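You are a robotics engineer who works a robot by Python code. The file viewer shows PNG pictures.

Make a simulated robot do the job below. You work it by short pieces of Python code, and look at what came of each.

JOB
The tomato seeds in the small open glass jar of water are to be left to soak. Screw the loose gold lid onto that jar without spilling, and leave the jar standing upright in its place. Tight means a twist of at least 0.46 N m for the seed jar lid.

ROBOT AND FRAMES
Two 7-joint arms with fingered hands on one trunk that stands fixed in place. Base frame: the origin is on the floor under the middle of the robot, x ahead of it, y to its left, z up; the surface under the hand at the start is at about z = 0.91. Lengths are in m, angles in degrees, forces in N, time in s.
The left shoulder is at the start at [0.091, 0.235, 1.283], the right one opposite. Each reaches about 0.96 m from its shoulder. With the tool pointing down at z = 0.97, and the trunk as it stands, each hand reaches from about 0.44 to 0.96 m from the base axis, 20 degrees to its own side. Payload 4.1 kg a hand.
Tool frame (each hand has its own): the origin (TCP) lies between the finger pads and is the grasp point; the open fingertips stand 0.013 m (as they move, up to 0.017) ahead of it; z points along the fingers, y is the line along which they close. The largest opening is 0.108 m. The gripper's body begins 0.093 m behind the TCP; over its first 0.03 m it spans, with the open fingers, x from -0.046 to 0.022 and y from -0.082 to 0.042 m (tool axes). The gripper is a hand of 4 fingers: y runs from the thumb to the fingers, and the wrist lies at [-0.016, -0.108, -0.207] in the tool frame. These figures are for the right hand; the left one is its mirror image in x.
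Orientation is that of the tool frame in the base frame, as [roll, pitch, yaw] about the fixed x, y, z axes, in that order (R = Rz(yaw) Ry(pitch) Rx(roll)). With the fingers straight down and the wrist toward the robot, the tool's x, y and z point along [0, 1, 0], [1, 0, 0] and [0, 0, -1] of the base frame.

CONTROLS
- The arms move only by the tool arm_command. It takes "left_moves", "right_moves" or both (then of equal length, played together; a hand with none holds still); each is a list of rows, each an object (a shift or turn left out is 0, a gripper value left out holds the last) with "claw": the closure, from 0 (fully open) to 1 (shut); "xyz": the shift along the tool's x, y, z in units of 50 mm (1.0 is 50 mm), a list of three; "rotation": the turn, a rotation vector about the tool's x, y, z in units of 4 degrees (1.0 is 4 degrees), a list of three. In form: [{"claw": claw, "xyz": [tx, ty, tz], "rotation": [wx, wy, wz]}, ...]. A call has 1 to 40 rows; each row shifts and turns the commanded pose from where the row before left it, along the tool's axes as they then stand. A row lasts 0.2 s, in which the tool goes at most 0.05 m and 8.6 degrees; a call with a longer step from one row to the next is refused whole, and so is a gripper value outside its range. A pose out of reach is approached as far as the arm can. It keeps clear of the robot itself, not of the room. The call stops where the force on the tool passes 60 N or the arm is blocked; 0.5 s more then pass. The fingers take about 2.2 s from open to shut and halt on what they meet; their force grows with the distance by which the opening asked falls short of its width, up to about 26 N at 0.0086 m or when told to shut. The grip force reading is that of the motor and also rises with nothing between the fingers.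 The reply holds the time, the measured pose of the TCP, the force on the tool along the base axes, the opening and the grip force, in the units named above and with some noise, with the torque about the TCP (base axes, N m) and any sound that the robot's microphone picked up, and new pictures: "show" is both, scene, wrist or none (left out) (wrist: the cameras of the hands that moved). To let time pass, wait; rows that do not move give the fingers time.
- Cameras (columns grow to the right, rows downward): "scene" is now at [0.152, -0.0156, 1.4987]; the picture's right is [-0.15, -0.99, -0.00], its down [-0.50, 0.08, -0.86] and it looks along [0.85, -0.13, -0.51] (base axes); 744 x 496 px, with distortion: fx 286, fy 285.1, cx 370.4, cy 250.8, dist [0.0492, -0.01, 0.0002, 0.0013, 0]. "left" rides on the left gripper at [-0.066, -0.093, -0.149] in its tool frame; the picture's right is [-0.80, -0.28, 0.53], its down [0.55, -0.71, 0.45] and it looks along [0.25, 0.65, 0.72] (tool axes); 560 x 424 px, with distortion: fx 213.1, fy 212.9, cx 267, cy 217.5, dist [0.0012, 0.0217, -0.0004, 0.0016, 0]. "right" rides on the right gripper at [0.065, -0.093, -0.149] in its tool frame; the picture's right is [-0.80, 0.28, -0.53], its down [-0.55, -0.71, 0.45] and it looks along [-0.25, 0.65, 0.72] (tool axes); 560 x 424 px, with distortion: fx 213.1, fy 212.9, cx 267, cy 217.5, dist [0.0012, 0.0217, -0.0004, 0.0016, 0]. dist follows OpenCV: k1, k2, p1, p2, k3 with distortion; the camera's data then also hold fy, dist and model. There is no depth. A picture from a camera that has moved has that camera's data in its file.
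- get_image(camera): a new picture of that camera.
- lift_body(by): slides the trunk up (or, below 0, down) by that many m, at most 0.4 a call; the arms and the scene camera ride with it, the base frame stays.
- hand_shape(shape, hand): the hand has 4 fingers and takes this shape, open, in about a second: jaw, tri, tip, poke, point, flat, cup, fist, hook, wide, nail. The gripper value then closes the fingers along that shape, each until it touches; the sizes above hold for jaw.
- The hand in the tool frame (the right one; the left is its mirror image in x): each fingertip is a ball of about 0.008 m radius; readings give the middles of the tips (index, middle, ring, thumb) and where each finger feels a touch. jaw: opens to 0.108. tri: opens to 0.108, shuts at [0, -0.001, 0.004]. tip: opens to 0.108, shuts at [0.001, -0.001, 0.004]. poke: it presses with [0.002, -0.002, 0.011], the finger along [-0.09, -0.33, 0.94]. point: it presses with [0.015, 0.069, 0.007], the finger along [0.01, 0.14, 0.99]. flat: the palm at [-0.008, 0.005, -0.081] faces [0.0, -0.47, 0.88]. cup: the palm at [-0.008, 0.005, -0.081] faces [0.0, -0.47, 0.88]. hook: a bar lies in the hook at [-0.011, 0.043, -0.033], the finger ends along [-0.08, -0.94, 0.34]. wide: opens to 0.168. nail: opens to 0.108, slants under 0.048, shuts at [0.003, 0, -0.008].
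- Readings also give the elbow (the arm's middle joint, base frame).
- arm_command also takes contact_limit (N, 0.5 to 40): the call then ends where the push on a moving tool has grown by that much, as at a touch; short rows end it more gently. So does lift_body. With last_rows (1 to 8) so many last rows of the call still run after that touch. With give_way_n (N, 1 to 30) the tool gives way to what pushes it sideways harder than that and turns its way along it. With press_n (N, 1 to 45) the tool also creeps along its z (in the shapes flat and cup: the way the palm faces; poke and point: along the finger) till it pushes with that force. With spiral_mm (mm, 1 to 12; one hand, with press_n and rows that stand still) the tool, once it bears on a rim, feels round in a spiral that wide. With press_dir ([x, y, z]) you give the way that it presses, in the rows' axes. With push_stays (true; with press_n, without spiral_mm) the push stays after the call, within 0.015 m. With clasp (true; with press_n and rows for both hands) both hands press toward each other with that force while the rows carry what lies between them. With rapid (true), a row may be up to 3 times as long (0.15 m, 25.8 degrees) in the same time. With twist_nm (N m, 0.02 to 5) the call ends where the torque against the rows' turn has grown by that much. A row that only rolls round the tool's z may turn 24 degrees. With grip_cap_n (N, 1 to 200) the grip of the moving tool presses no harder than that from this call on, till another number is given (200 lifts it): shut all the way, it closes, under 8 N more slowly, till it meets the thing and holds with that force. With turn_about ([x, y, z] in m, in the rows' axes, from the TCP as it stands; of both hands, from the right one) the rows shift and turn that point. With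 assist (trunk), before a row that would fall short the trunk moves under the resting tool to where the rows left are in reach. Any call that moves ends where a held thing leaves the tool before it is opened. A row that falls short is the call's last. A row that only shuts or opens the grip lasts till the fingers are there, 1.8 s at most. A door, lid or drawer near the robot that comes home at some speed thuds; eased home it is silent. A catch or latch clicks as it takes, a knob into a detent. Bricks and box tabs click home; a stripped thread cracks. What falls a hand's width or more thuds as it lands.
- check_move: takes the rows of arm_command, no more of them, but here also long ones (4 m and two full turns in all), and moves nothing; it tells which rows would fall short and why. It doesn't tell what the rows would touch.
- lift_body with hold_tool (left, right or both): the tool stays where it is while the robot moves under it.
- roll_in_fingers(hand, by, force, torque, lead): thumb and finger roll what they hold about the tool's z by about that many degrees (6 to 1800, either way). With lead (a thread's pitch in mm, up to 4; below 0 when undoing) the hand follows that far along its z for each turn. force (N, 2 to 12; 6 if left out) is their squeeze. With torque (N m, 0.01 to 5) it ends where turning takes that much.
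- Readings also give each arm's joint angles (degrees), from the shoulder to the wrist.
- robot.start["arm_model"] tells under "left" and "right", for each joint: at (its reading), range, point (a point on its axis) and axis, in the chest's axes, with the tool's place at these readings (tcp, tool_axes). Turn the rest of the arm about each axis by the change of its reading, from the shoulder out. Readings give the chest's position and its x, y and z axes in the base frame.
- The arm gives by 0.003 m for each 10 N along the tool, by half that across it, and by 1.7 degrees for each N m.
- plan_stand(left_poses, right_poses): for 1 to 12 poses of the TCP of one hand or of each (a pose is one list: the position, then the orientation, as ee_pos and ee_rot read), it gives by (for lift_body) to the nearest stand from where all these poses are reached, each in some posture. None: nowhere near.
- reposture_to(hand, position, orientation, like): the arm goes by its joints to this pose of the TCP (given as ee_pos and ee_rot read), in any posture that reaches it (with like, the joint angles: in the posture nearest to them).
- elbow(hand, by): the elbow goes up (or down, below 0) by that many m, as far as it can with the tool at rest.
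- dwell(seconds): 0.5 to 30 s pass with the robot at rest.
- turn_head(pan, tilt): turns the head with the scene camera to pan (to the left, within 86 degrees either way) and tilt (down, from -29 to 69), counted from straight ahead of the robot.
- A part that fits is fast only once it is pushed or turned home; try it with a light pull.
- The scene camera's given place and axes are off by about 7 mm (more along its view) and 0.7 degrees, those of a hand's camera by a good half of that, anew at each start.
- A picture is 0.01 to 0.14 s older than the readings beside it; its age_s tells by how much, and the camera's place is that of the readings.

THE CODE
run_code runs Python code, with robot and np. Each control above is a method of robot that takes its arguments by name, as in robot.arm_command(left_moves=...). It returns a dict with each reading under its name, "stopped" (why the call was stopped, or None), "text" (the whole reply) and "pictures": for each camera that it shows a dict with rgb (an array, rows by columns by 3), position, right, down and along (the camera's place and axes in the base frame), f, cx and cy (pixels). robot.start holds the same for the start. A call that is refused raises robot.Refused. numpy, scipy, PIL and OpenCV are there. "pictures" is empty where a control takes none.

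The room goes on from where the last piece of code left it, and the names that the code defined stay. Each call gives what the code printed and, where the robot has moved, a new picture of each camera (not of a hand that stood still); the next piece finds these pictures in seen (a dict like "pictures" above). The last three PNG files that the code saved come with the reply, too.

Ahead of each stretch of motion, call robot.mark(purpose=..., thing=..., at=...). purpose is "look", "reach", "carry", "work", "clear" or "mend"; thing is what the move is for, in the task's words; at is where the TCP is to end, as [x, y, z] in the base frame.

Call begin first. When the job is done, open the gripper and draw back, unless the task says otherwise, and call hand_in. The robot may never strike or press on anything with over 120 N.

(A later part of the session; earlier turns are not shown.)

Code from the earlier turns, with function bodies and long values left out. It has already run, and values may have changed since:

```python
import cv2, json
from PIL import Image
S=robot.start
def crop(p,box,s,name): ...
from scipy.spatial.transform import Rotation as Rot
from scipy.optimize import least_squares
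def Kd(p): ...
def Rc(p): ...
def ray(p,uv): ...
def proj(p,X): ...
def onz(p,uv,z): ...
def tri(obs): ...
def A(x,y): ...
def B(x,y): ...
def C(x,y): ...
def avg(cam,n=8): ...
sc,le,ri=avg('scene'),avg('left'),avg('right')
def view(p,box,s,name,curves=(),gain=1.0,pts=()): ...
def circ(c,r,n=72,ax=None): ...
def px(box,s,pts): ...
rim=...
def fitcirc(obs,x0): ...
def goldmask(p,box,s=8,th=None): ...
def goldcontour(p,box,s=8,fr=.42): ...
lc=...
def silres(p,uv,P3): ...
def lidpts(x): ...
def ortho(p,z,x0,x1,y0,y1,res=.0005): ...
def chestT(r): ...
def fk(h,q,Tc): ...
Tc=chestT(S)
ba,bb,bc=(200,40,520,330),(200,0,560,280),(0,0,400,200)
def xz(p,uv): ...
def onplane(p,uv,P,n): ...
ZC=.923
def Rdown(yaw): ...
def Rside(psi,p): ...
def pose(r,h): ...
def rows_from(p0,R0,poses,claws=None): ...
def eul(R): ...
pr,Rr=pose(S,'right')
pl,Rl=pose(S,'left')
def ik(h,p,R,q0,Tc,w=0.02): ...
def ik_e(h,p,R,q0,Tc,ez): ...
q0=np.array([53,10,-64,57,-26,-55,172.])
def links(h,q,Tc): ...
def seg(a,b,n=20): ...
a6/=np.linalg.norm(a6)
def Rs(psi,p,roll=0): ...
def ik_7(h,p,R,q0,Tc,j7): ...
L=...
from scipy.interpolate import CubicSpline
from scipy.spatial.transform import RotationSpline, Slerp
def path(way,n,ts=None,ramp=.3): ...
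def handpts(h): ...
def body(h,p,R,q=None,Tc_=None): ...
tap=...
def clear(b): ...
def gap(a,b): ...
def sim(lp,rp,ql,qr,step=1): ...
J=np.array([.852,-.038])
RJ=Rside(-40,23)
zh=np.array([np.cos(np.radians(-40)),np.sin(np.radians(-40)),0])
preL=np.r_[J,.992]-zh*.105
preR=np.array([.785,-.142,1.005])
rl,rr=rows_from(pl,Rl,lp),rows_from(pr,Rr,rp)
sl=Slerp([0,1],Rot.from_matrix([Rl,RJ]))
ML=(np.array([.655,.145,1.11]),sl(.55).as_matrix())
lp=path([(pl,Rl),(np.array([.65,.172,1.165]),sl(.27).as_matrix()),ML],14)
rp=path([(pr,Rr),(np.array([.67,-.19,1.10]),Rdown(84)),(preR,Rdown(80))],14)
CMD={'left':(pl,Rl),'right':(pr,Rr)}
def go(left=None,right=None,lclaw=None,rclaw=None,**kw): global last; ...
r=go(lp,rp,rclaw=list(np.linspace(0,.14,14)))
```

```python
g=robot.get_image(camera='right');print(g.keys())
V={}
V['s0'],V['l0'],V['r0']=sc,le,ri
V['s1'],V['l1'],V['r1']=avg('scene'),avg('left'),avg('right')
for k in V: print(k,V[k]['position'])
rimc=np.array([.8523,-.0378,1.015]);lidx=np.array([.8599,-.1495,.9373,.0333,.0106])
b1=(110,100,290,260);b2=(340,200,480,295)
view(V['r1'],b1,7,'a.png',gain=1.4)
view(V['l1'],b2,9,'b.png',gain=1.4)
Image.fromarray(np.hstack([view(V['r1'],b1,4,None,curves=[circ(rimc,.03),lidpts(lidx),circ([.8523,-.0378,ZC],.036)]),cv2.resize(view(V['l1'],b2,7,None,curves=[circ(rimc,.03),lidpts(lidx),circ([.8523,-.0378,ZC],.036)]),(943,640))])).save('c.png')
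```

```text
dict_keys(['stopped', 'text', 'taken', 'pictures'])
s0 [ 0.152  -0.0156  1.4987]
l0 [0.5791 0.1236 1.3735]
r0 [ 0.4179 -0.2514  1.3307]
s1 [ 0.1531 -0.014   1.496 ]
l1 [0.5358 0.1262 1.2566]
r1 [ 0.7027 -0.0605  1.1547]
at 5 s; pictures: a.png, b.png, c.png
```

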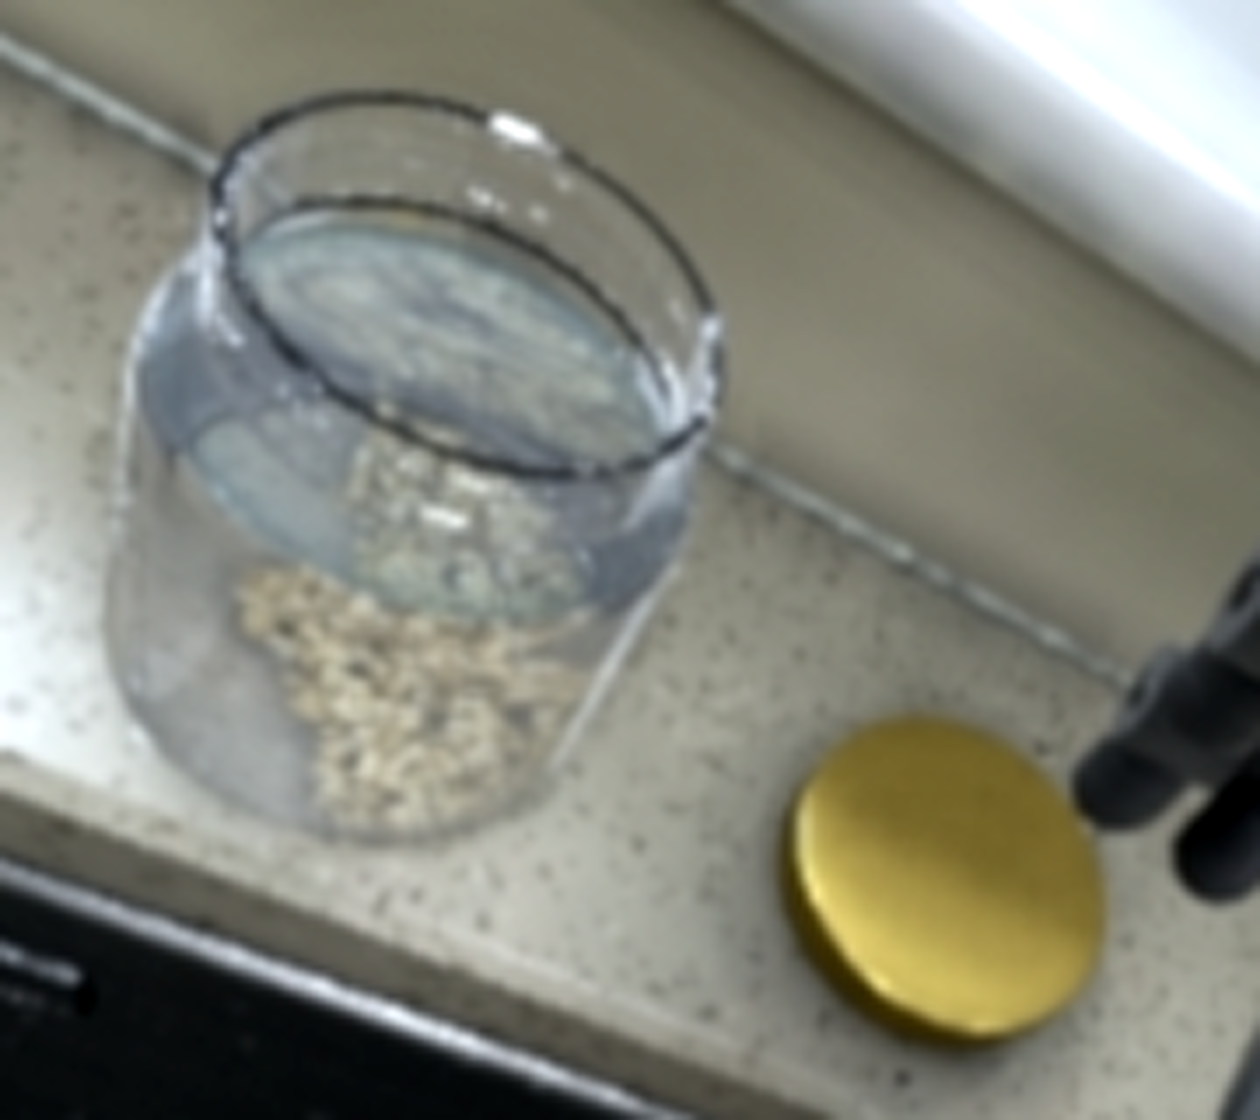

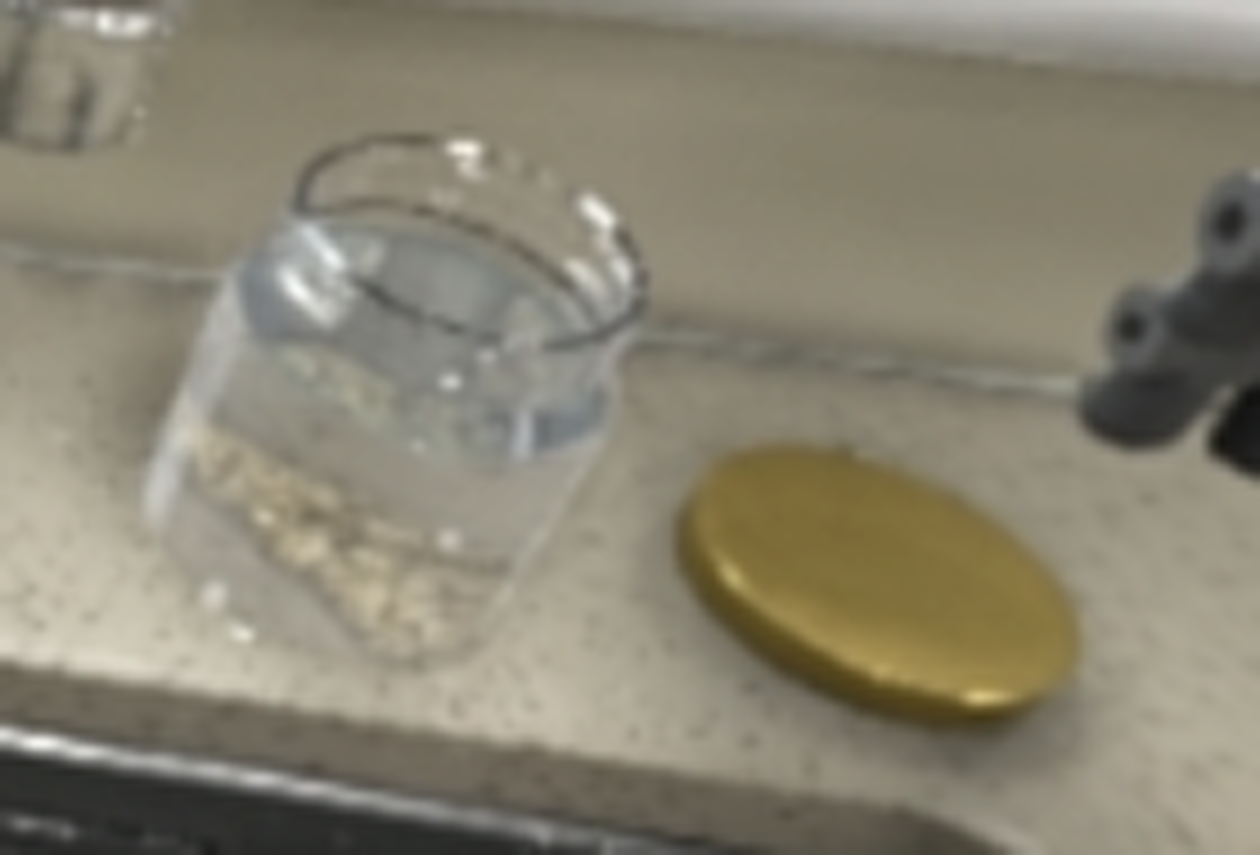

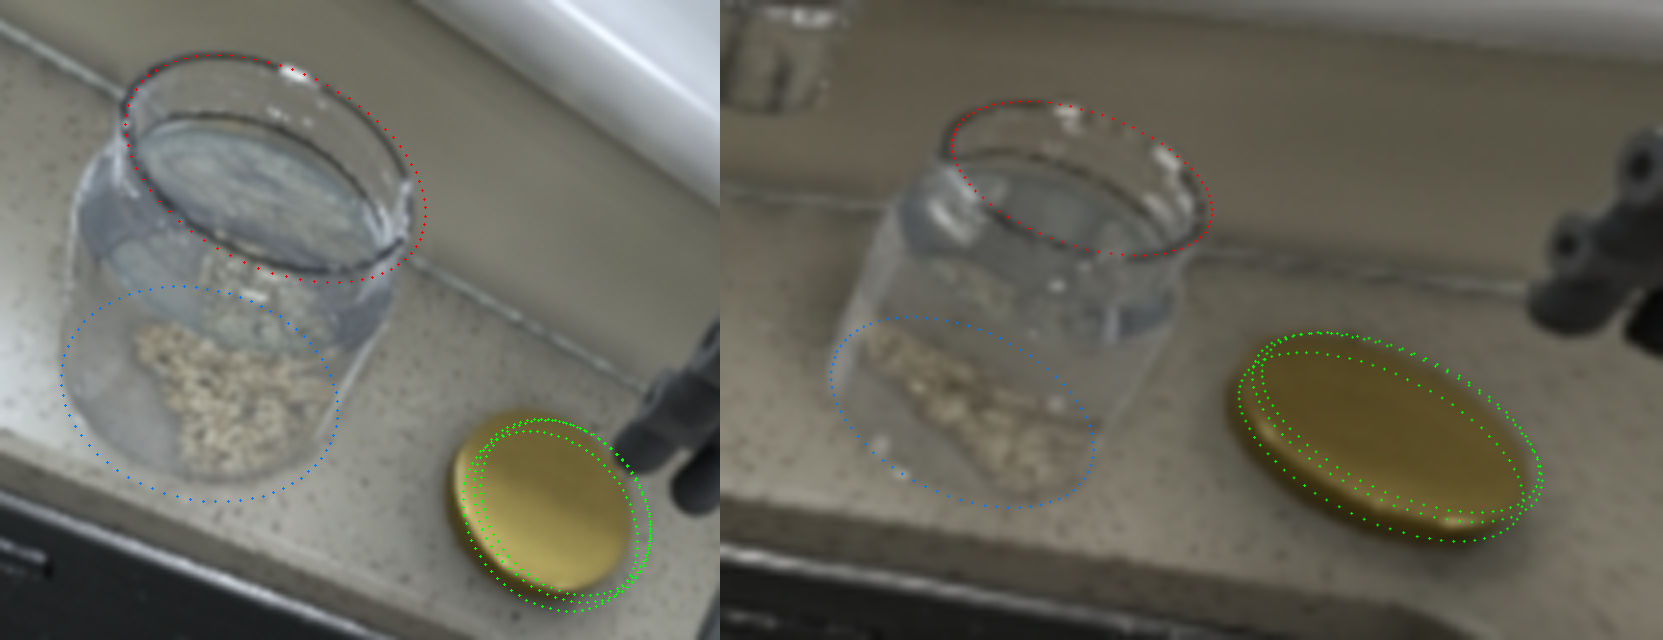

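```python
R1=last
def tipsW(r,h):
    p,R=pose(r,h);return np.array(r[h+'_fingertips'])@R.T+p
def ball(p,c,r=.008,n=40):
    d=c-p['position'];D=np.linalg.norm(d);return circ(c-d/D*r*r/D,r*np.sqrt(1-r*r/D/D),n,ax=d)
tr,tl=tipsW(R1,'right'),tipsW(R1,'left')
T1=[('r1',(255,185,305,235),tr),('r1',(225,305,275,355),tr),('l1',(450,215,500,265),tr),('l1',(495,280,545,330),tr),('l1',(270,325,320,375),tl),('l1',(235,190,285,240),tl)]
ims=[view(V[k],b,10,None,curves=[ball(V[k],c) for c in t],gain=1.5) for k,b,t in T1]
Image.fromarray(np.vstack([np.hstack(ims[:3]),np.hstack(ims[3:])])).save('a.png')
print(tr,tl)
```

```text
[[ 0.8376 -0.1409  1.001 ]
 [ 0.8351 -0.1587  1.0002]
 [ 0.7701 -0.1659  1.0649]
 [ 0.7283 -0.1381  1.002 ]] [[0.7106 0.1658 1.1221]
 [0.7048 0.1796 1.1102]
 [0.6987 0.1957 1.103 ]
 [0.5982 0.1233 1.0971]]
at 5 s; pictures: a.png
```

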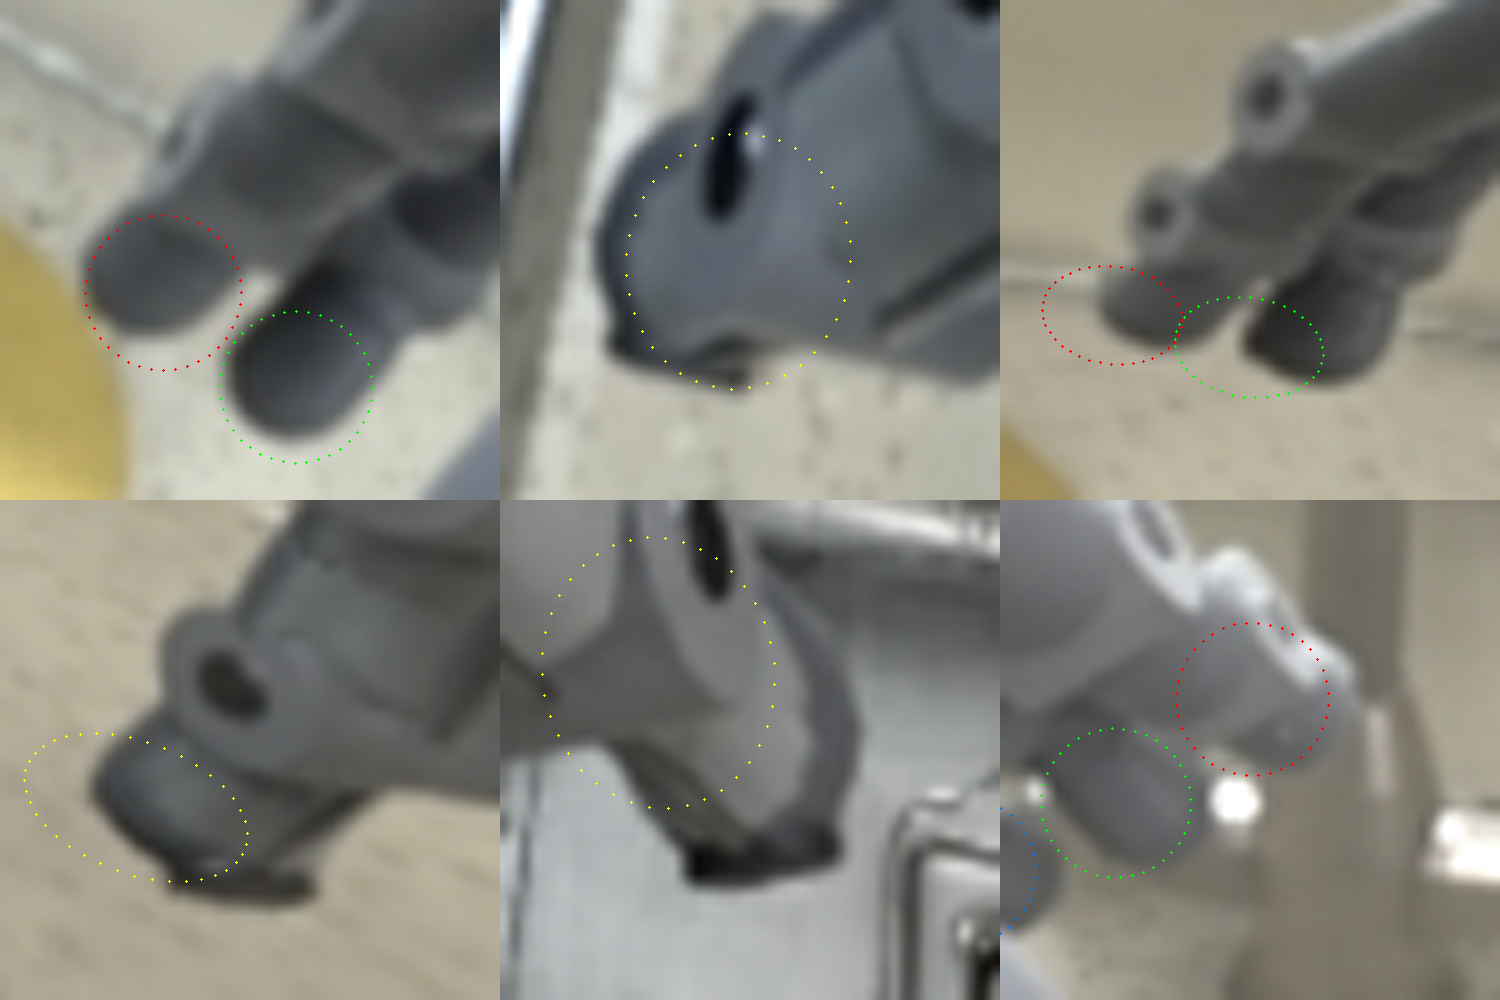

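```python
def hp(im):
    g=im.astype(np.float32).mean(2);g=np.log(g+10);return cv2.GaussianBlur(g,(0,0),1.2)-cv2.GaussianBlur(g,(0,0),5)
def match(pa,pb,c,half=.022,srch=.014,z=.923,res=.0006):
    a=hp(ortho(pa,z,c[0]-half,c[0]+half,c[1]-half,c[1]+half,res));H=half+srch
    b=hp(ortho(pb,z,c[0]-H,c[0]+H,c[1]-H,c[1]+H,res))
    m=cv2.matchTemplate(b,a,cv2.TM_CCOEFF_NORMED);i,j=np.unravel_index(m.argmax(),m.shape)
    d=np.array([srch-i*res,srch-j*res]);return m.max(),d
ims=[ortho(V[k],.923,.6,.96,-.36,.2,.0008) for k in ('s1','l0','r0','l1','r1','s0')]
Image.fromarray(np.vstack([np.hstack(ims[:2]),np.hstack(ims[2:4]),np.hstack(ims[4:])])).save('a.png')
for c in [(.86,.04),(.90,.05),(.84,.08),(.905,-.10),(.83,-.10),(.78,-.21),(.72,-.21),(.68,-.22),(.62,-.22),(.85,-.22),(.86,-.285),(.76,-.27),(.55,-.22)]:
    print(c,[(a+b,round(float(m),2),(d*1000).round(1).tolist()) for a,b in [('r1','l1'),('r1','r0'),('r1','s1'),('l1','l0'),('l1','s1'),('r0','s0')] for m,d in [match(V[a],V[b],c)] if m>.4])
```

```text
(0.86, 0.04) [('r1l1', 0.62, [-3.4, 0.2]), ('r1s1', 0.45, [-1.0, -4.0]), ('l1s1', 0.6, [2.6, -4.6]), ('r0s0', 0.53, [3.2, -4.0])]
(0.9, 0.05) [('r1l1', 0.6, [-2.8, 0.2]), ('r1s1', 0.56, [0.2, -3.4]), ('l1s1', 0.59, [2.6, -4.0])]
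(0.84, 0.08) [('l1s1', 0.57, [2.0, -4.6]), ('r0s0', 0.66, [2.0, -4.6])]
(0.905, -0.1) [('r1s1', 0.54, [3.2, -7.6]), ('r0s0', 0.42, [10.4, -14.2])]
(0.83, -0.1) [('r1l1', 0.58, [-5.8, -5.8]), ('r1r0', 0.74, [-8.2, -6.4]), ('r1s1', 0.64, [8.0, -6.4]), ('l1l0', 0.78, [2.6, -2.8]), ('l1s1', 0.73, [4.4, -5.2]), ('r0s0', 0.64, [12.2, -4.0])]
(0.78, -0.21) [('r0s0', 0.71, [6.2, -5.8])]
(0.72, -0.21) [('r1r0', 0.45, [-8.2, -7.0]), ('r1s1', 0.47, [-4.0, -12.4]), ('r0s0', 0.78, [5.0, -5.2])]
(0.68, -0.22) [('r0s0', 0.8, [4.4, -5.2])]
(0.62, -0.22) [('r1l1', 1.0, [14.0, 14.0]), ('r1r0', 1.0, [14.0, 14.0]), ('r1s1', 1.0, [14.0, 14.0]), ('l1l0', 1.0, [14.0, 14.0]), ('l1s1', 1.0, [14.0, 14.0]), ('r0s0', 0.76, [3.2, -4.6])]
(0.85, -0.22) [('l1l0', 0.92, [1.4, -4.0]), ('l1s1', 0.69, [3.2, -5.8]), ('r0s0', 0.63, [7.4, -5.2])]
(0.86, -0.285) [('l1l0', 0.59, [-14.2, -9.4]), ('r0s0', 0.75, [7.4, -6.4])]
(0.76, -0.27) [('r0s0', 0.59, [6.2, -6.4])]
(0.55, -0.22) [('r1l1', 1.0, [14.0, 14.0]), ('r1r0', 1.0, [14.0, 14.0]), ('r1s1', 1.0, [14.0, 14.0]), ('l1l0', 1.0, [14.0, 14.0]), ('l1s1', 1.0, [14.0, 14.0]), ('r0s0', 0.82, [2.6, -4.6])]
at 5 s; pictures: a.png
```

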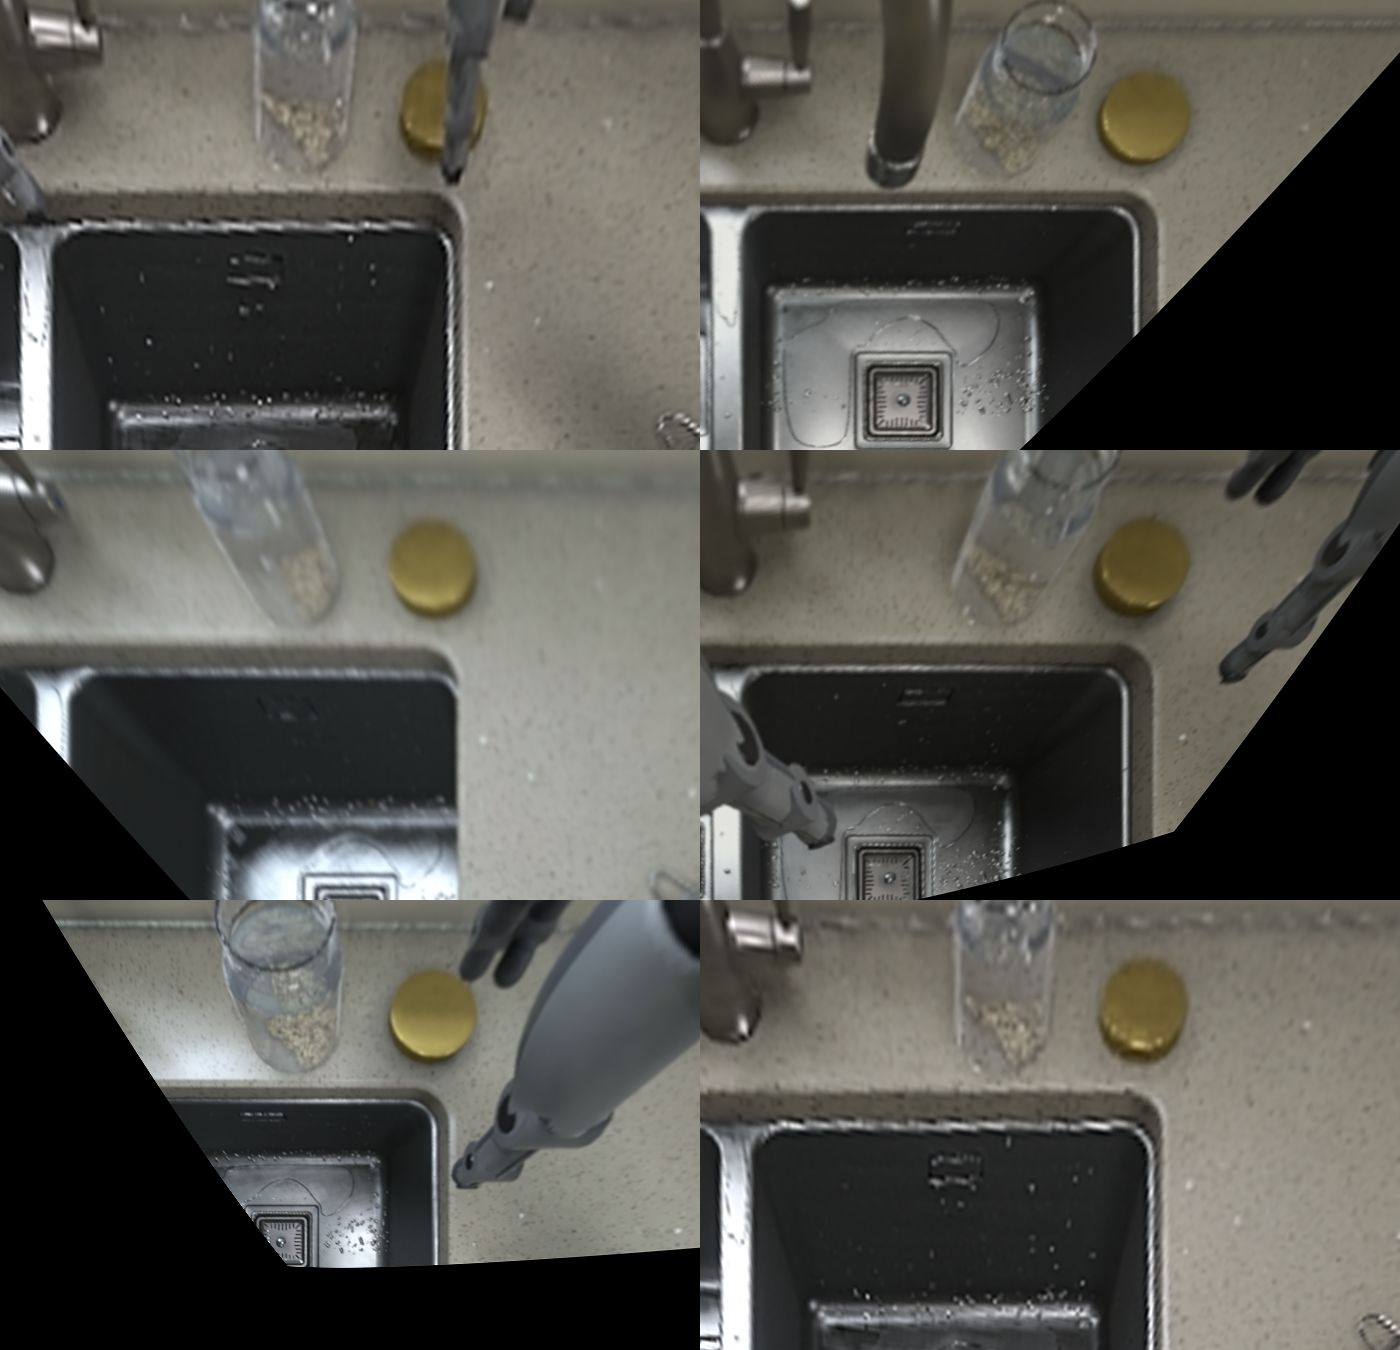

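```python
def match2(pa,pb,c,half=.018,srch=.015,z=.923,res=.0006):
    H=half+srch
    for p in (pa,pb):
        uv=proj(p,[[c[0]+a,c[1]+b,z] for a in(-half,half) for b in(-half,half)]);h,w=p['rgb'].shape[:2]
        if uv.min()<2 or uv[:,0].max()>w-3 or uv[:,1].max()>h-3: return None
    def o(p,n):
        g=(np.arange(2*n+1)-n)*-res;X,Y=np.meshgrid(c[0]+g,c[1]+g,indexing='ij')
        uv=proj(p,np.c_[X.ravel(),Y.ravel(),np.full(X.size,z)]).reshape(X.shape+(2,)).astype(np.float32)
        return hp(cv2.remap(p['rgb'],uv[...,0],uv[...,1],cv2.INTER_CUBIC,borderMode=cv2.BORDER_REPLICATE))
    n1,n2=int(half/res),int(H/res)
    a=o(pa,n1+10)[10:-10,10:-10];b=o(pb,n2)
    m=cv2.matchTemplate(b,a,cv2.TM_CCOEFF_NORMED);i,j=np.unravel_index(m.argmax(),m.shape)
    if min(i,j)<1 or max(i,j)>m.shape[0]-2: return None
    mm=m.copy();mm[max(0,i-8):i+9,max(0,j-8):j+9]=-1
    if m.max()<.45 or m.max()-mm.max()<.13: return None
    di=.5*(m[i-1,j]-m[i+1,j])/(m[i-1,j]-2*m[i,j]+m[i+1,j]);dj=.5*(m[i,j-1]-m[i,j+1])/(m[i,j-1]-2*m[i,j]+m[i,j+1])
    d=np.array([n2-n1-i-di,n2-n1-j-dj])*res
    return proj(pa,[*c,z]),proj(pb,[*(c+d),z]),d
grid=[np.array(c) for c in [(.84,.03),(.875,.03),(.905,.03),(.84,.07),(.875,.07),(.905,.07),(.91,-.105),(.835,-.095)]+[(x,y) for x in np.arange(.45,.92,.045) for y in (-.2,-.24,-.285) if not(x>.83 and y>-.21)]]
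MT=[]
import itertools
for a,b in itertools.combinations(['r1','l1','l0','r0','s1','s0'],2):
    if a[0]==b[0]=='s': continue
    ms=[(c,match2(V[a],V[b],c)) for c in grid];ms=[(c,m) for c,m in ms if m is not None]
    print(a,b,len(ms),end='; ')
    MT+=[(a,b,m[0],m[1]) for c,m in ms]
RIM={'s0':rim['s'][1],'l0':rim['l'][1],'r0':rim['r'][1],
 'r1':px(b1,7,[(216,195),(235,150),(290,112),(380,95),(450,105),(580,165),(650,222),(700,295),(718,360),(705,420),(660,455),(580,473),(490,465),(400,428),(320,378),(260,318),(226,250)]),
 'l1':px(b2,9,[(301,200),(325,162),(380,140),(430,140),(595,212),(635,262),(640,305),(600,337),(550,347),(450,328),(380,295)])}
LC={'s0':lc[0][1][::20],'l0':lc[1][1][::25],'r0':lc[2][1][::20],'r1':goldcontour(V['r1'],(215,195,275,256))[::25],'l1':goldcontour(V['l1'],(408,243,466,287))[::25]}
PT=[{'s0':px(ba,4,[(522,748)])[0],'l0':px(bb,3,[(397,300)])[0],'r0':px(bc,3,[(596,72)])[0]},
    {'s0':px(ba,4,[(178,929)])[0],'l0':px(bb,3,[(211,671)])[0]},
    {'l0':px(bb,3,[(351,573)])[0],'r0':px(bc,3,[(272,19)])[0]}]
TIP=[('r1',tr[0],px(T1[0][1],10,[(157,268)])[0]),('r1',tr[1],px(T1[0][1],10,[(298,370)])[0]),
     ('l1',tr[0],px(T1[2][1],10,[(165,302)])[0]),('l1',tr[1],px(T1[2][1],10,[(315,338)])[0]),
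     ('l1',tl[0],px(T1[5][1],10,[(283,200)])[0]),('l1',tl[1],px(T1[5][1],10,[(137,292)])[0])]
def corr(p,m,e=None):
    q=dict(p);R=Rc(p);R2=Rot.from_rotvec(m[3:]).as_matrix().T@R;pos=p['position']+R.T@m[:3]
    if e is not None: R2=R2@Rot.from_rotvec(e[3:]).as_matrix().T;pos=pos+e[:3]
    q['position']=pos;q['right'],q['down'],q['along']=R2;return q
def lidres(p,uv,x):
    h=proj(p,lidpts(x));h=h[cv2.convexHull(h.astype(np.float32),returnPoints=False)[:,0]]
    e=np.roll(h,-1,0)-h;n=np.c_[e[:,1],-e[:,0]];n/=np.linalg.norm(n,axis=1)[:,None]+1e-12
    n*=np.sign(((h-h.mean(0))*n).sum(1))[:,None]
    return ((uv[:,None]-h[None])*n[None]).sum(2).max(1)
def BA(x0=None):
    keys=list(V)
    def un(x):
        x=x*1e-3
        M={'s':x[0:6],'l':x[6:12],'r':x[12:18]};E={k:x[28+6*i:34+6*i] for i,k in enumerate(keys)}
        return M,E,{k:corr(V[k],M[k[0]],E[k]) for k in keys},x[18],x[19:23],x[23:28]
    def f(x):
        M,E,Cm,zc,rm,ld=un(x);o=[]
        for k,s in (('s',1),('l',.57),('r',.57)): o+=[M[k][:3]/(.0045*s),M[k][3:]/(np.radians(.45)*s)]
        for k in keys: o+=[E[k][:3]/.0008,E[k][3:]/np.radians(.1)]
        grp={}
        for a,b,ua,ub in MT: grp.setdefault((a,b),[]).append(np.r_[ua,ub])
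        for (a,b),u in grp.items():
            u=np.array(u);o.append((np.atleast_2d(proj(Cm[b],onz(Cm[a],u[:,:2],zc)))-u[:,2:]).ravel()/.5)
        for k,uv in RIM.items():
            Q=onz(Cm[k],uv,rm[2]);o.append((np.linalg.norm(Q[:,:2]-rm[:2],axis=1)-rm[3])/np.linalg.norm(Q-Cm[k]['position'],axis=1)*Cm[k]['f']/.7)
        for k,uv in LC.items(): o.append(lidres(Cm[k],uv,np.r_[ld[:4],ld[2]-zc])/.8)
        o.append([ld[4]])
        for d in PT:
            A_=np.zeros((3,3));b_=np.zeros(3)
            for k,uv in d.items(): r=ray(Cm[k],uv);Mx=np.eye(3)-np.outer(r,r);A_+=Mx;b_+=Mx@Cm[k]['position']
            X=np.linalg.solve(A_,b_);o+=[(proj(Cm[k],X)-uv)/.7 for k,uv in d.items()]
        for k,X,uv in TIP:
            own=np.linalg.norm(X-V[k]['position'])<.24
            o.append((proj(corr(V[k],M[k[0]]) if own else Cm[k],X)-uv)/1.)
        return np.concatenate(o)
    x=np.r_[np.zeros(18),923,852,-38,1015,30,860,-149,937,33,0,np.zeros(6*len(keys))]
    if x0 is not None: x[:len(x0)]=x0
    r=least_squares(f,x,loss='soft_l1',diff_step=None,max_nfev=30)
    cov=np.linalg.pinv(r.jac.T@r.jac)
    print('\nrms',np.std(r.fun),'med',np.median(abs(r.fun)));print('mounts',r.x[:18].reshape(3,6).round(1));print('zc,rim,lid',r.x[18:27].round(1),'+-',np.sqrt(np.diag(cov))[18:27].round(1))
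    return r.x,un(r.x)
xb,(MNT,E_,Cm,zc,rm,ld)=BA()
for k in Cm:
    if k[0]=='s':continue
print(xb[28:].reshape(-1,6).round(1))
```

```text
r1 l1 5; r1 l0 1; r1 r0 6; r1 s1 6; r1 s0 5; l1 l0 3; l1 r0 7; l1 s1 8; l1 s0 9; l0 r0 4; l0 s1 4; l0 s0 5; r0 s1 37; r0 s0 37; 
rms 1.0571344723932905 med 0.17427496020296215
mounts [[ 0.7  0.7 -2.9 -6.3 -5.   3.8]
 [-3.  -0.1  5.5 -3.8 -0.7  4.8]
 [-0.4  2.   1.4 -0.7  4.  -5.4]]
zc,rim,lid [ 910.6  861.1  -35.5 1003.3   30.2  870.2 -149.9  921.9   34. ] +- [1.6 1.7 0.8 1.5 0.2 1.6 1.  1.7 0.3]
[[-0.1  0.  -0.   0.1  0.1  0.1]
 [ 0.   0.1  0.   1.4  0.1 -0.3]
 [ 0.5 -0.2  0.  -0.8 -0.2 -0.7]
 [-0.  -0.   0.   0.2  0.1  0. ]
 [ 0.1  0.2 -0.1 -0.7  0.3 -0. ]
 [-0.3  0.1  0.  -0.1 -0.   0.8]]
at 5 s; pictures: none, as the robot has not moved
```

```python
ZC=.9106
def cam(k,p=None): return corr(V[k] if p is None else p,MNT[k[0]])
view(V['r1'],(60,0,360,220),4,'a.png',gain=1.3)
view(V['l1'],(260,90,560,330),4,'b.png',gain=1.3)
def xz2(p,uv):
    r=ray(p,uv);o=p['position'];return [(round(a[2]/a[0],3),round(o[2]+a[2]/a[0]*(.915-o[0]),4)) for a in r]
print('slope, z at .915')
print(xz2(Cm['s0'],px(ba,4,[(450,877),(700,857),(1000,833)])))
print(xz2(Cm['l0'],px(bb,3,[(450,440),(700,278),(1000,68)])))
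print(xz2(Cm['r0'],px(bc,3,[(400,82),(600,252)])))
print(xz2(Cm['r1'],px(b1,7,[(730,5),(1000,187),(1255,360)])))
print(xz2(Cm['l1'],px(b2,9,[(450,5),(850,42),(1250,80)])))
print('bead',onz(Cm['r1'],px(b1,7,[(10,45),(900,552)]),ZC+.002))
print('sink edge',onz(Cm['r1'],px(b1,7,[(10,790),(700,1062)]),ZC))
print('spout tip',tri([(Cm['s0'],A(365,470)),(Cm['l0'],np.array([372,211.])),(Cm['l1'],np.array([345,211.]))]))
print('lever',tri([(Cm['l0'],PT[2]['l0']),(Cm['r0'],PT[2]['r0'])]))
print('sash',tri([(Cm[k],u) for k,u in PT[0].items()]))
def cyl(c,r,z0,z1): return np.r_[circ([*c,z0],r),circ([*c,z1],r)]
view(Cm['r1'],b1,7,'c.png',curves=[circ(rm[:3],rm[3]),lidpts(np.r_[ld[:4],ld[2]-zc]),cyl(rm[:2],.0365,ZC+.004,.98)])
```

```text
slope, z at .915
[(np.float64(-0.622), np.float64(1.0228)), (np.float64(-0.623), np.float64(1.0221)), (np.float64(-0.624), np.float64(1.0214))]
[(np.float64(-1.011), np.float64(1.0361)), (np.float64(-1.047), np.float64(1.0244)), (np.float64(-1.052), np.float64(1.0225))]
[(np.float64(-0.606), np.float64(1.0275)), (np.float64(-0.608), np.float64(1.0265))]
[(np.float64(-0.609), np.float64(1.0226)), (np.float64(-0.607), np.float64(1.023)), (np.float64(-0.607), np.float64(1.0231))]
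[(np.float64(-0.615), np.float64(1.0223)), (np.float64(-0.612), np.float64(1.0232)), (np.float64(-0.612), np.float64(1.0234))]
bead [[ 0.9484  0.0644  0.9126]
 [ 0.9473 -0.1193  0.9126]]
sink edge [[ 0.8143 -0.0055  0.9106]
 [ 0.8144 -0.1147  0.9106]]
spout tip (array([0.7145, 0.0875, 1.1283]), [array([ 0.3, -0.2]), array([ 1.4, -0.1]), array([-2. , -0.5])])
lever (array([0.878 , 0.1263, 1.0242]), [array([-0. , -0.1]), array([-0.1,  0.1])])
sash (array([ 1.0131, -0.0057,  1.0822]), [array([-0.3, -0.2]), array([ 0.2, -0.4]), array([-0.1,  0.5])])
at 5 s; pictures: a.png, b.png, c.png
```

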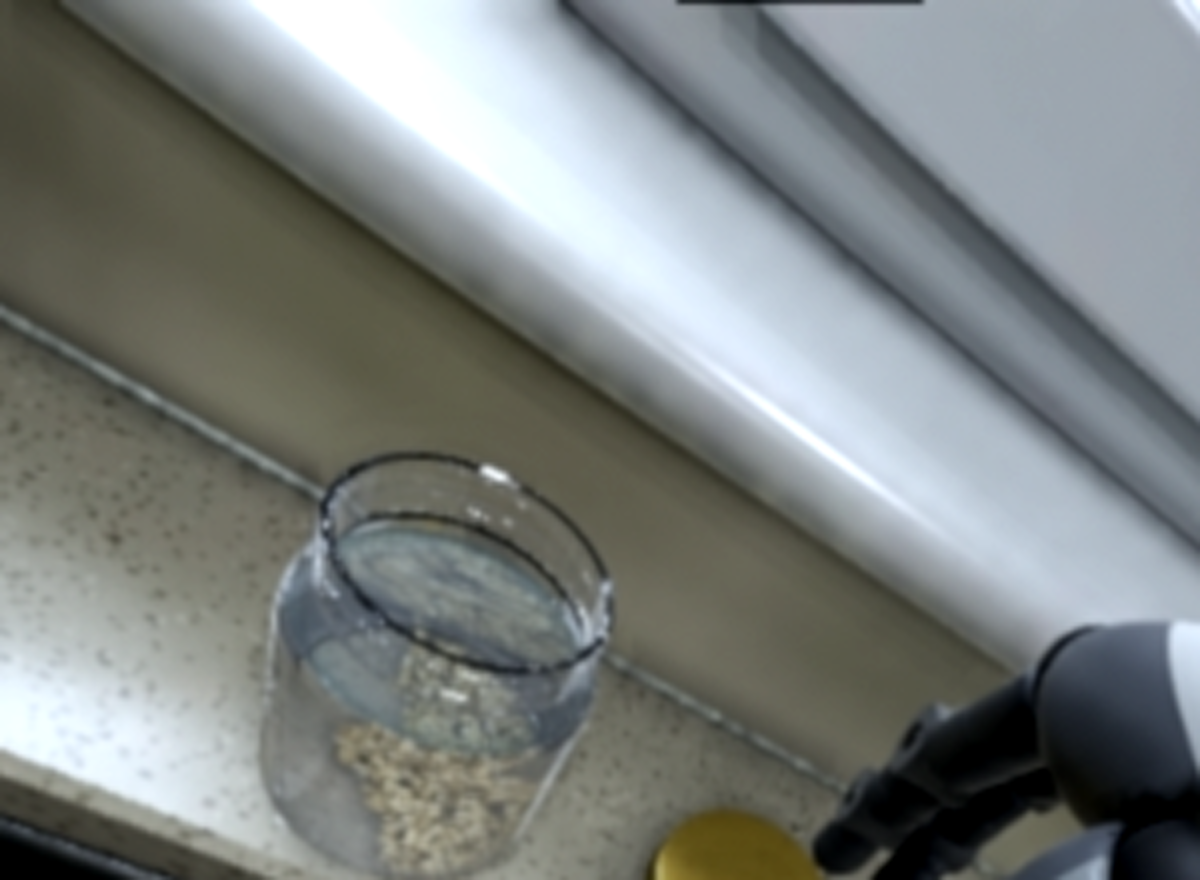

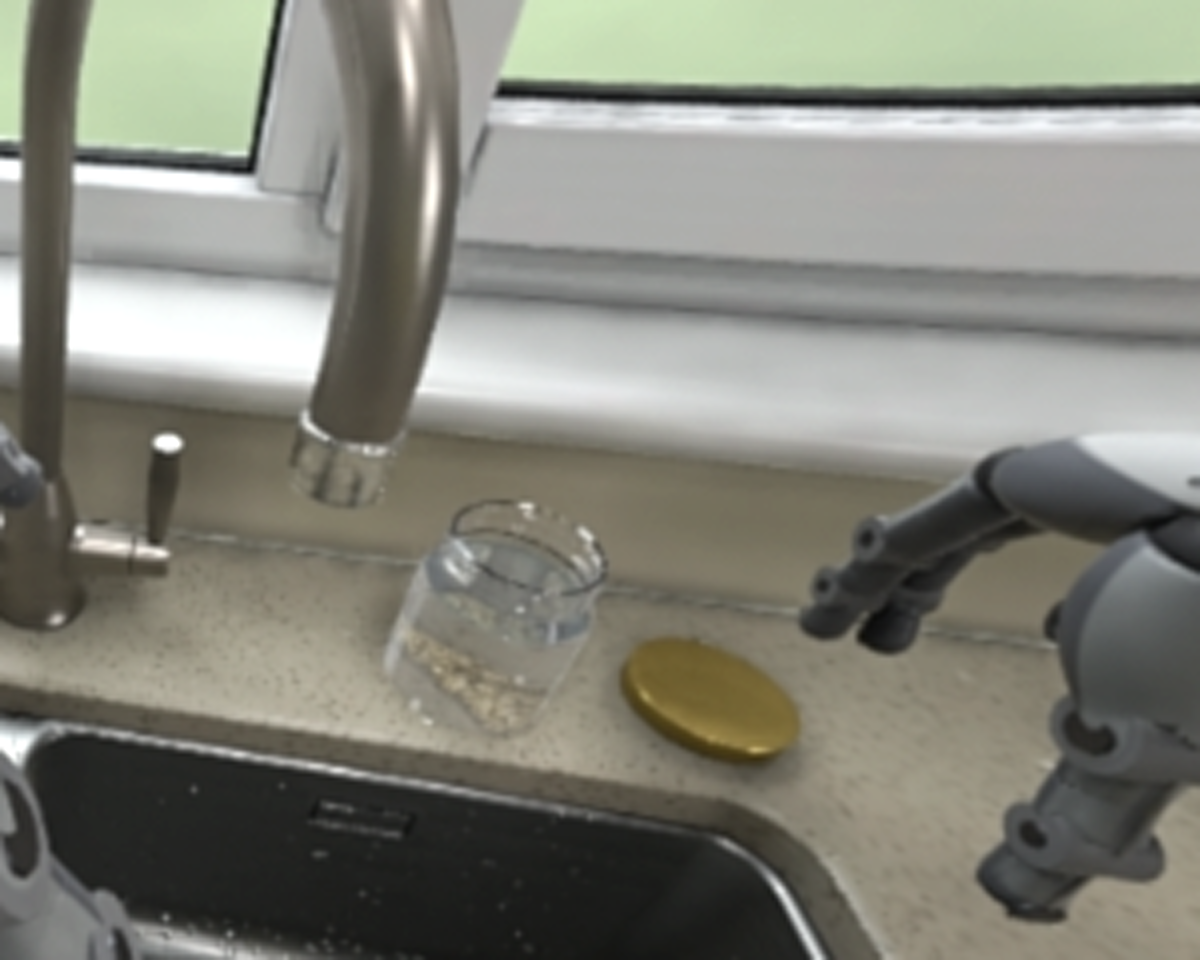

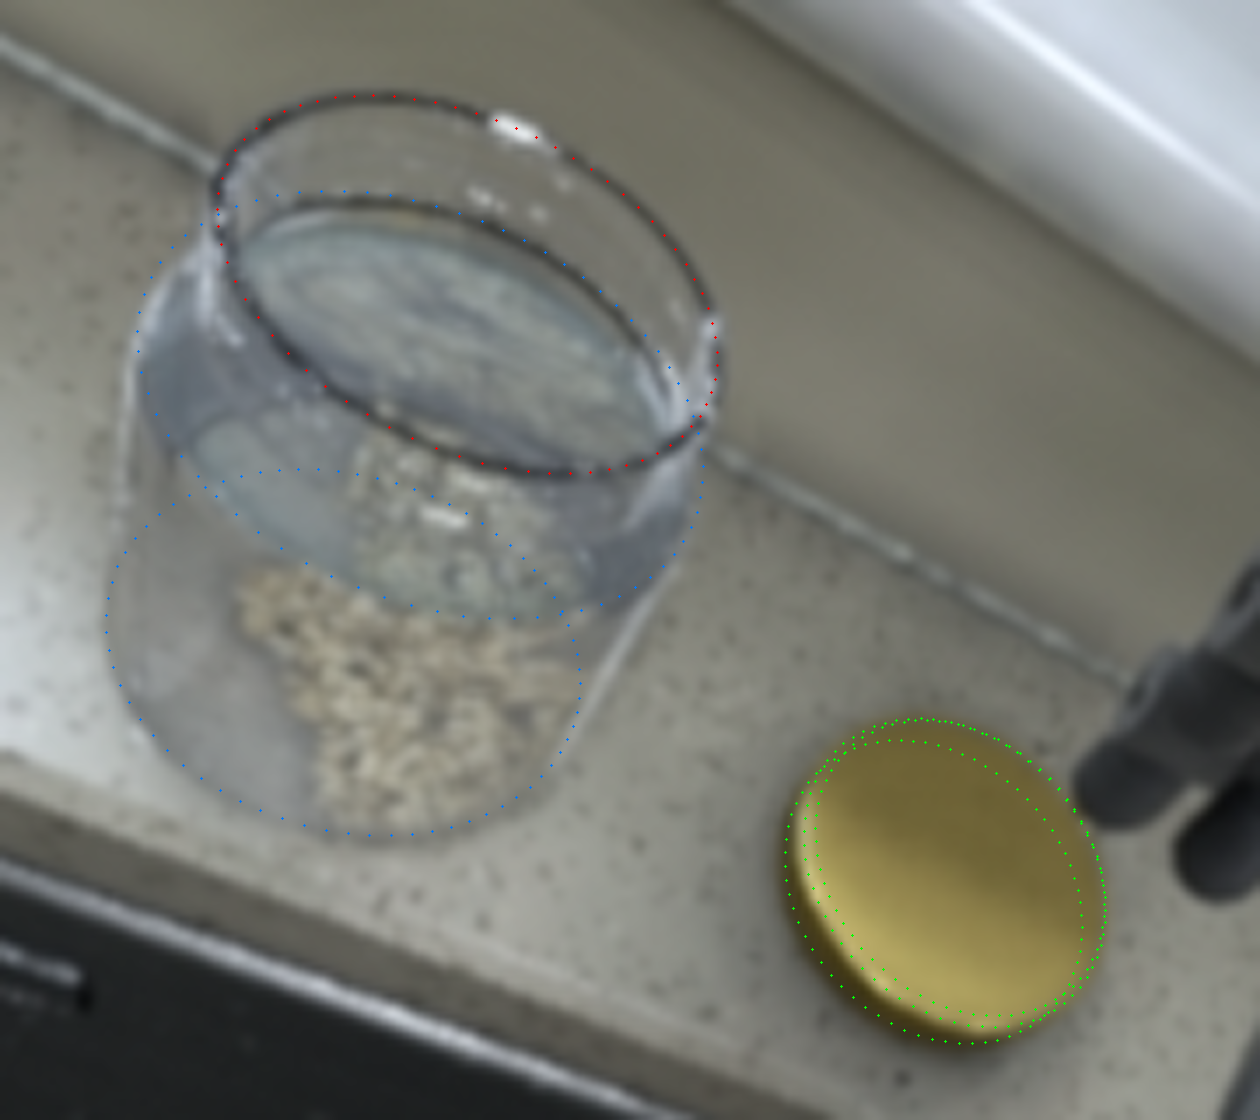

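```python
J=rm[:2].copy();LID=ld[:2].copy()
tap=tap+np.array([.007,.005,-.009])
def clear(b):
    t=(np.linalg.norm(b[:,None,:3]-tap[None],axis=2).min(1)-b[:,3]-.013).min()
    sill=(np.hypot(np.minimum(b[:,0]-.924,0),b[:,2]-1.031)-.0115-b[:,3]).min()
    m=b[:,0]>.28;cnt=(b[m,2]-b[m,3]-ZC).min()
    return t,sill,cnt
RG=Rdown(80)
rp=path([CMD['right'],(np.array([.826,-.147,.972]),RG),(np.array([.855,-.149,.940]),RG)],7)
print(robot.check_move(right_moves=rows_from(*CMD['right'],rp+[(np.array([.867,-.149,.92]),RG)]))['text'])
robot.mark(purpose='reach',thing='loose gold lid',at=[.867,-.149,.924])
r=go(right=rp,rclaw=list(np.linspace(.13,.09,7)))
if not r['stopped'] and np.linalg.norm(r['right_contact_force'])<3:
    rp=[(np.array(p),RG) for p in [(.859,-.149,.936),(.863,-.149,.932),(.866,-.149,.929),(.868,-.149,.9265),(.868,-.149,.9245),(.868,-.149,.923),(.868,-.149,.9215),(.868,-.149,.920),(.868,-.149,.9185)]]
    r=go(right=rp,contact_limit=2.5)
```

```text
every row is in reach
right fingertips at the last pose, as now bent (base frame): [[0.92, -0.149, 0.917], [0.917, -0.166, 0.917], [0.853, -0.173, 0.981], [0.811, -0.145, 0.918]]
t: 7.2
left_ee_pos: [0.6529, 0.1467, 1.1113]
left_ee_rot: [170.3, 36.5, 111.8]
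left_contact_force: [-0.2, 0.0, 0.2]
left_moment: [0.02, 0.03, 0.02]
left_opening: 0.1078
left_finger_force: 0.1
left_shape: jaw
left_fingertips: [[-0.0092, 0.0611, 0.0037], [0.0099, 0.0608, 0.0043], [0.028, 0.0618, 0.0], [0.0075, -0.0605, 0.0019]]
left_joint angles: [42.6, 48.3, -41.8, 130.1, 19.9, -84.5, 106.9]
left_elbow: [0.3315, 0.4807, 1.098]
right_ee_pos: [0.8547, -0.1476, 0.9398]
right_ee_rot: [179.9, 0.1, 80.2]
right_contact_force: [-0.8, 0.0, -0.3]
right_moment: [-0.04, 0.03, -0.01]
right_opening: 0.0987
right_finger_force: 0.1
right_shape: tri
right_fingertips: [[0.0089, 0.0572, 0.0037], [-0.0086, 0.057, 0.0043], [-0.0268, -0.0084, -0.0597], [-0.0063, -0.0572, 0.0026]]
right_joint angles: [68.4, 27.4, -47.1, 45.7, -140.1, 62.4, -139.9]
right_elbow: [0.4533, -0.3121, 1.1826]
right joints allow a turn about the tool's z of: [40.0, -20.0]
trunk travel left (down, up): [-0.775, 0.165]
chest position: [0.0065, 0.0009, 1.2665]
chest axes: [[1.0, 0.0, -0.0049], [0.0, 1.0, -0.0005], [0.0049, 0.0005, 1.0]]
head pan, tilt: [-8.6, 30.4]
t: 9.8
left_ee_pos: [0.6527, 0.1467, 1.1113]
left_ee_rot: [170.3, 36.5, 111.8]
left_contact_force: [-0.3, -0.6, 0.3]
left_moment: [0.0, 0.01, -0.01]
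left_opening: 0.1078
left_finger_force: 0.1
left_shape: jaw
left_fingertips: [[-0.0092, 0.0611, 0.0037], [0.0099, 0.0608, 0.0043], [0.028, 0.0618, 0.0], [0.0075, -0.0605, 0.0019]]
left_joint angles: [42.6, 48.3, -41.8, 130.1, 19.9, -84.5, 106.9]
left_elbow: [0.3315, 0.4807, 1.098]
right_ee_pos: [0.8669, -0.1485, 0.923]
right_ee_rot: [179.8, 0.1, 80.2]
right_contact_force: [0.0, 0.5, 2.8]
right_moment: [-0.06, -0.11, 0.01]
right_opening: 0.099
right_finger_force: 0.0
right_shape: tri
right_fingertips: [[0.0089, 0.0572, 0.0037], [-0.0086, 0.057, 0.0043], [-0.0268, -0.0084, -0.0597], [-0.0063, -0.0572, 0.0026]]
right_touch: [-, [-0.0124, 0.0589, 0.0128], -, -]
right_joint angles: [69.1, 24.4, -46.8, 38.1, -140.0, 58.0, -142.7]
right_elbow: [0.4568, -0.2953, 1.1755]
right joints allow a turn about the tool's z of: [30.0, -20.0]
trunk travel left (down, up): [-0.773, 0.167]
chest position: [0.0062, 0.001, 1.2665]
chest axes: [[1.0, 0.0, -0.0047], [0.0, 1.0, -0.0006], [0.0047, 0.0006, 1.0]]
head pan, tilt: [-8.6, 30.4]
stopped in row 9 (right hand): the force on the tool changed by as much as was asked; the commanded pose now lies on the row's line, as far along as the tool got
at 10 s; pictures: scene, right
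```

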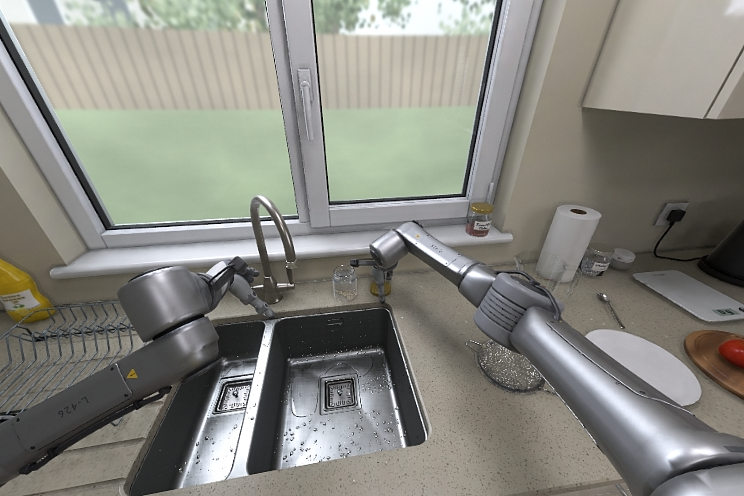

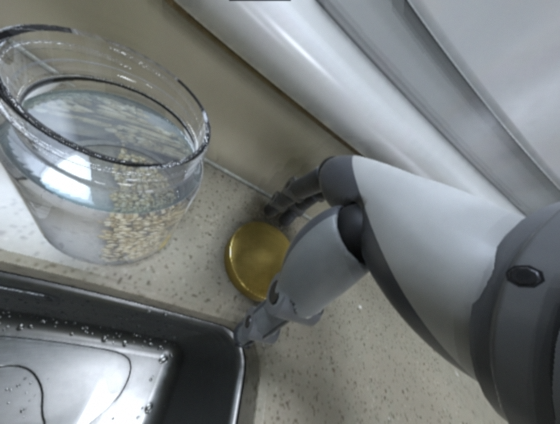

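```python
R2=last
V['r2'],V['l2']=avg('right',4),avg('left',4)
tr2=tipsW(R2,'right')
lx=np.r_[ld[:4],ld[2]-zc]
view(cam('r2'),(200,170,330,360),5,'a.png',curves=[lidpts(lx)]+[ball(cam('r2'),c) for c in tr2],gain=1.3)
view(cam('l2'),(390,170,530,310),7,'b.png',curves=[lidpts(lx)]+[ball(cam('l2'),c) for c in tr2],gain=1.3)
view(cam('r2'),(0,0,260,290),4,'c.png',curves=[circ(rm[:3],rm[3]),cyl(rm[:2],.037,ZC+.004,.977)])
p,R=pose(R2,'right');print(R.T@(ld[:3]-p))
```

```text
[-0.0008  0.0034  0.0011]
at 10 s; pictures: a.png, b.png, c.png
```

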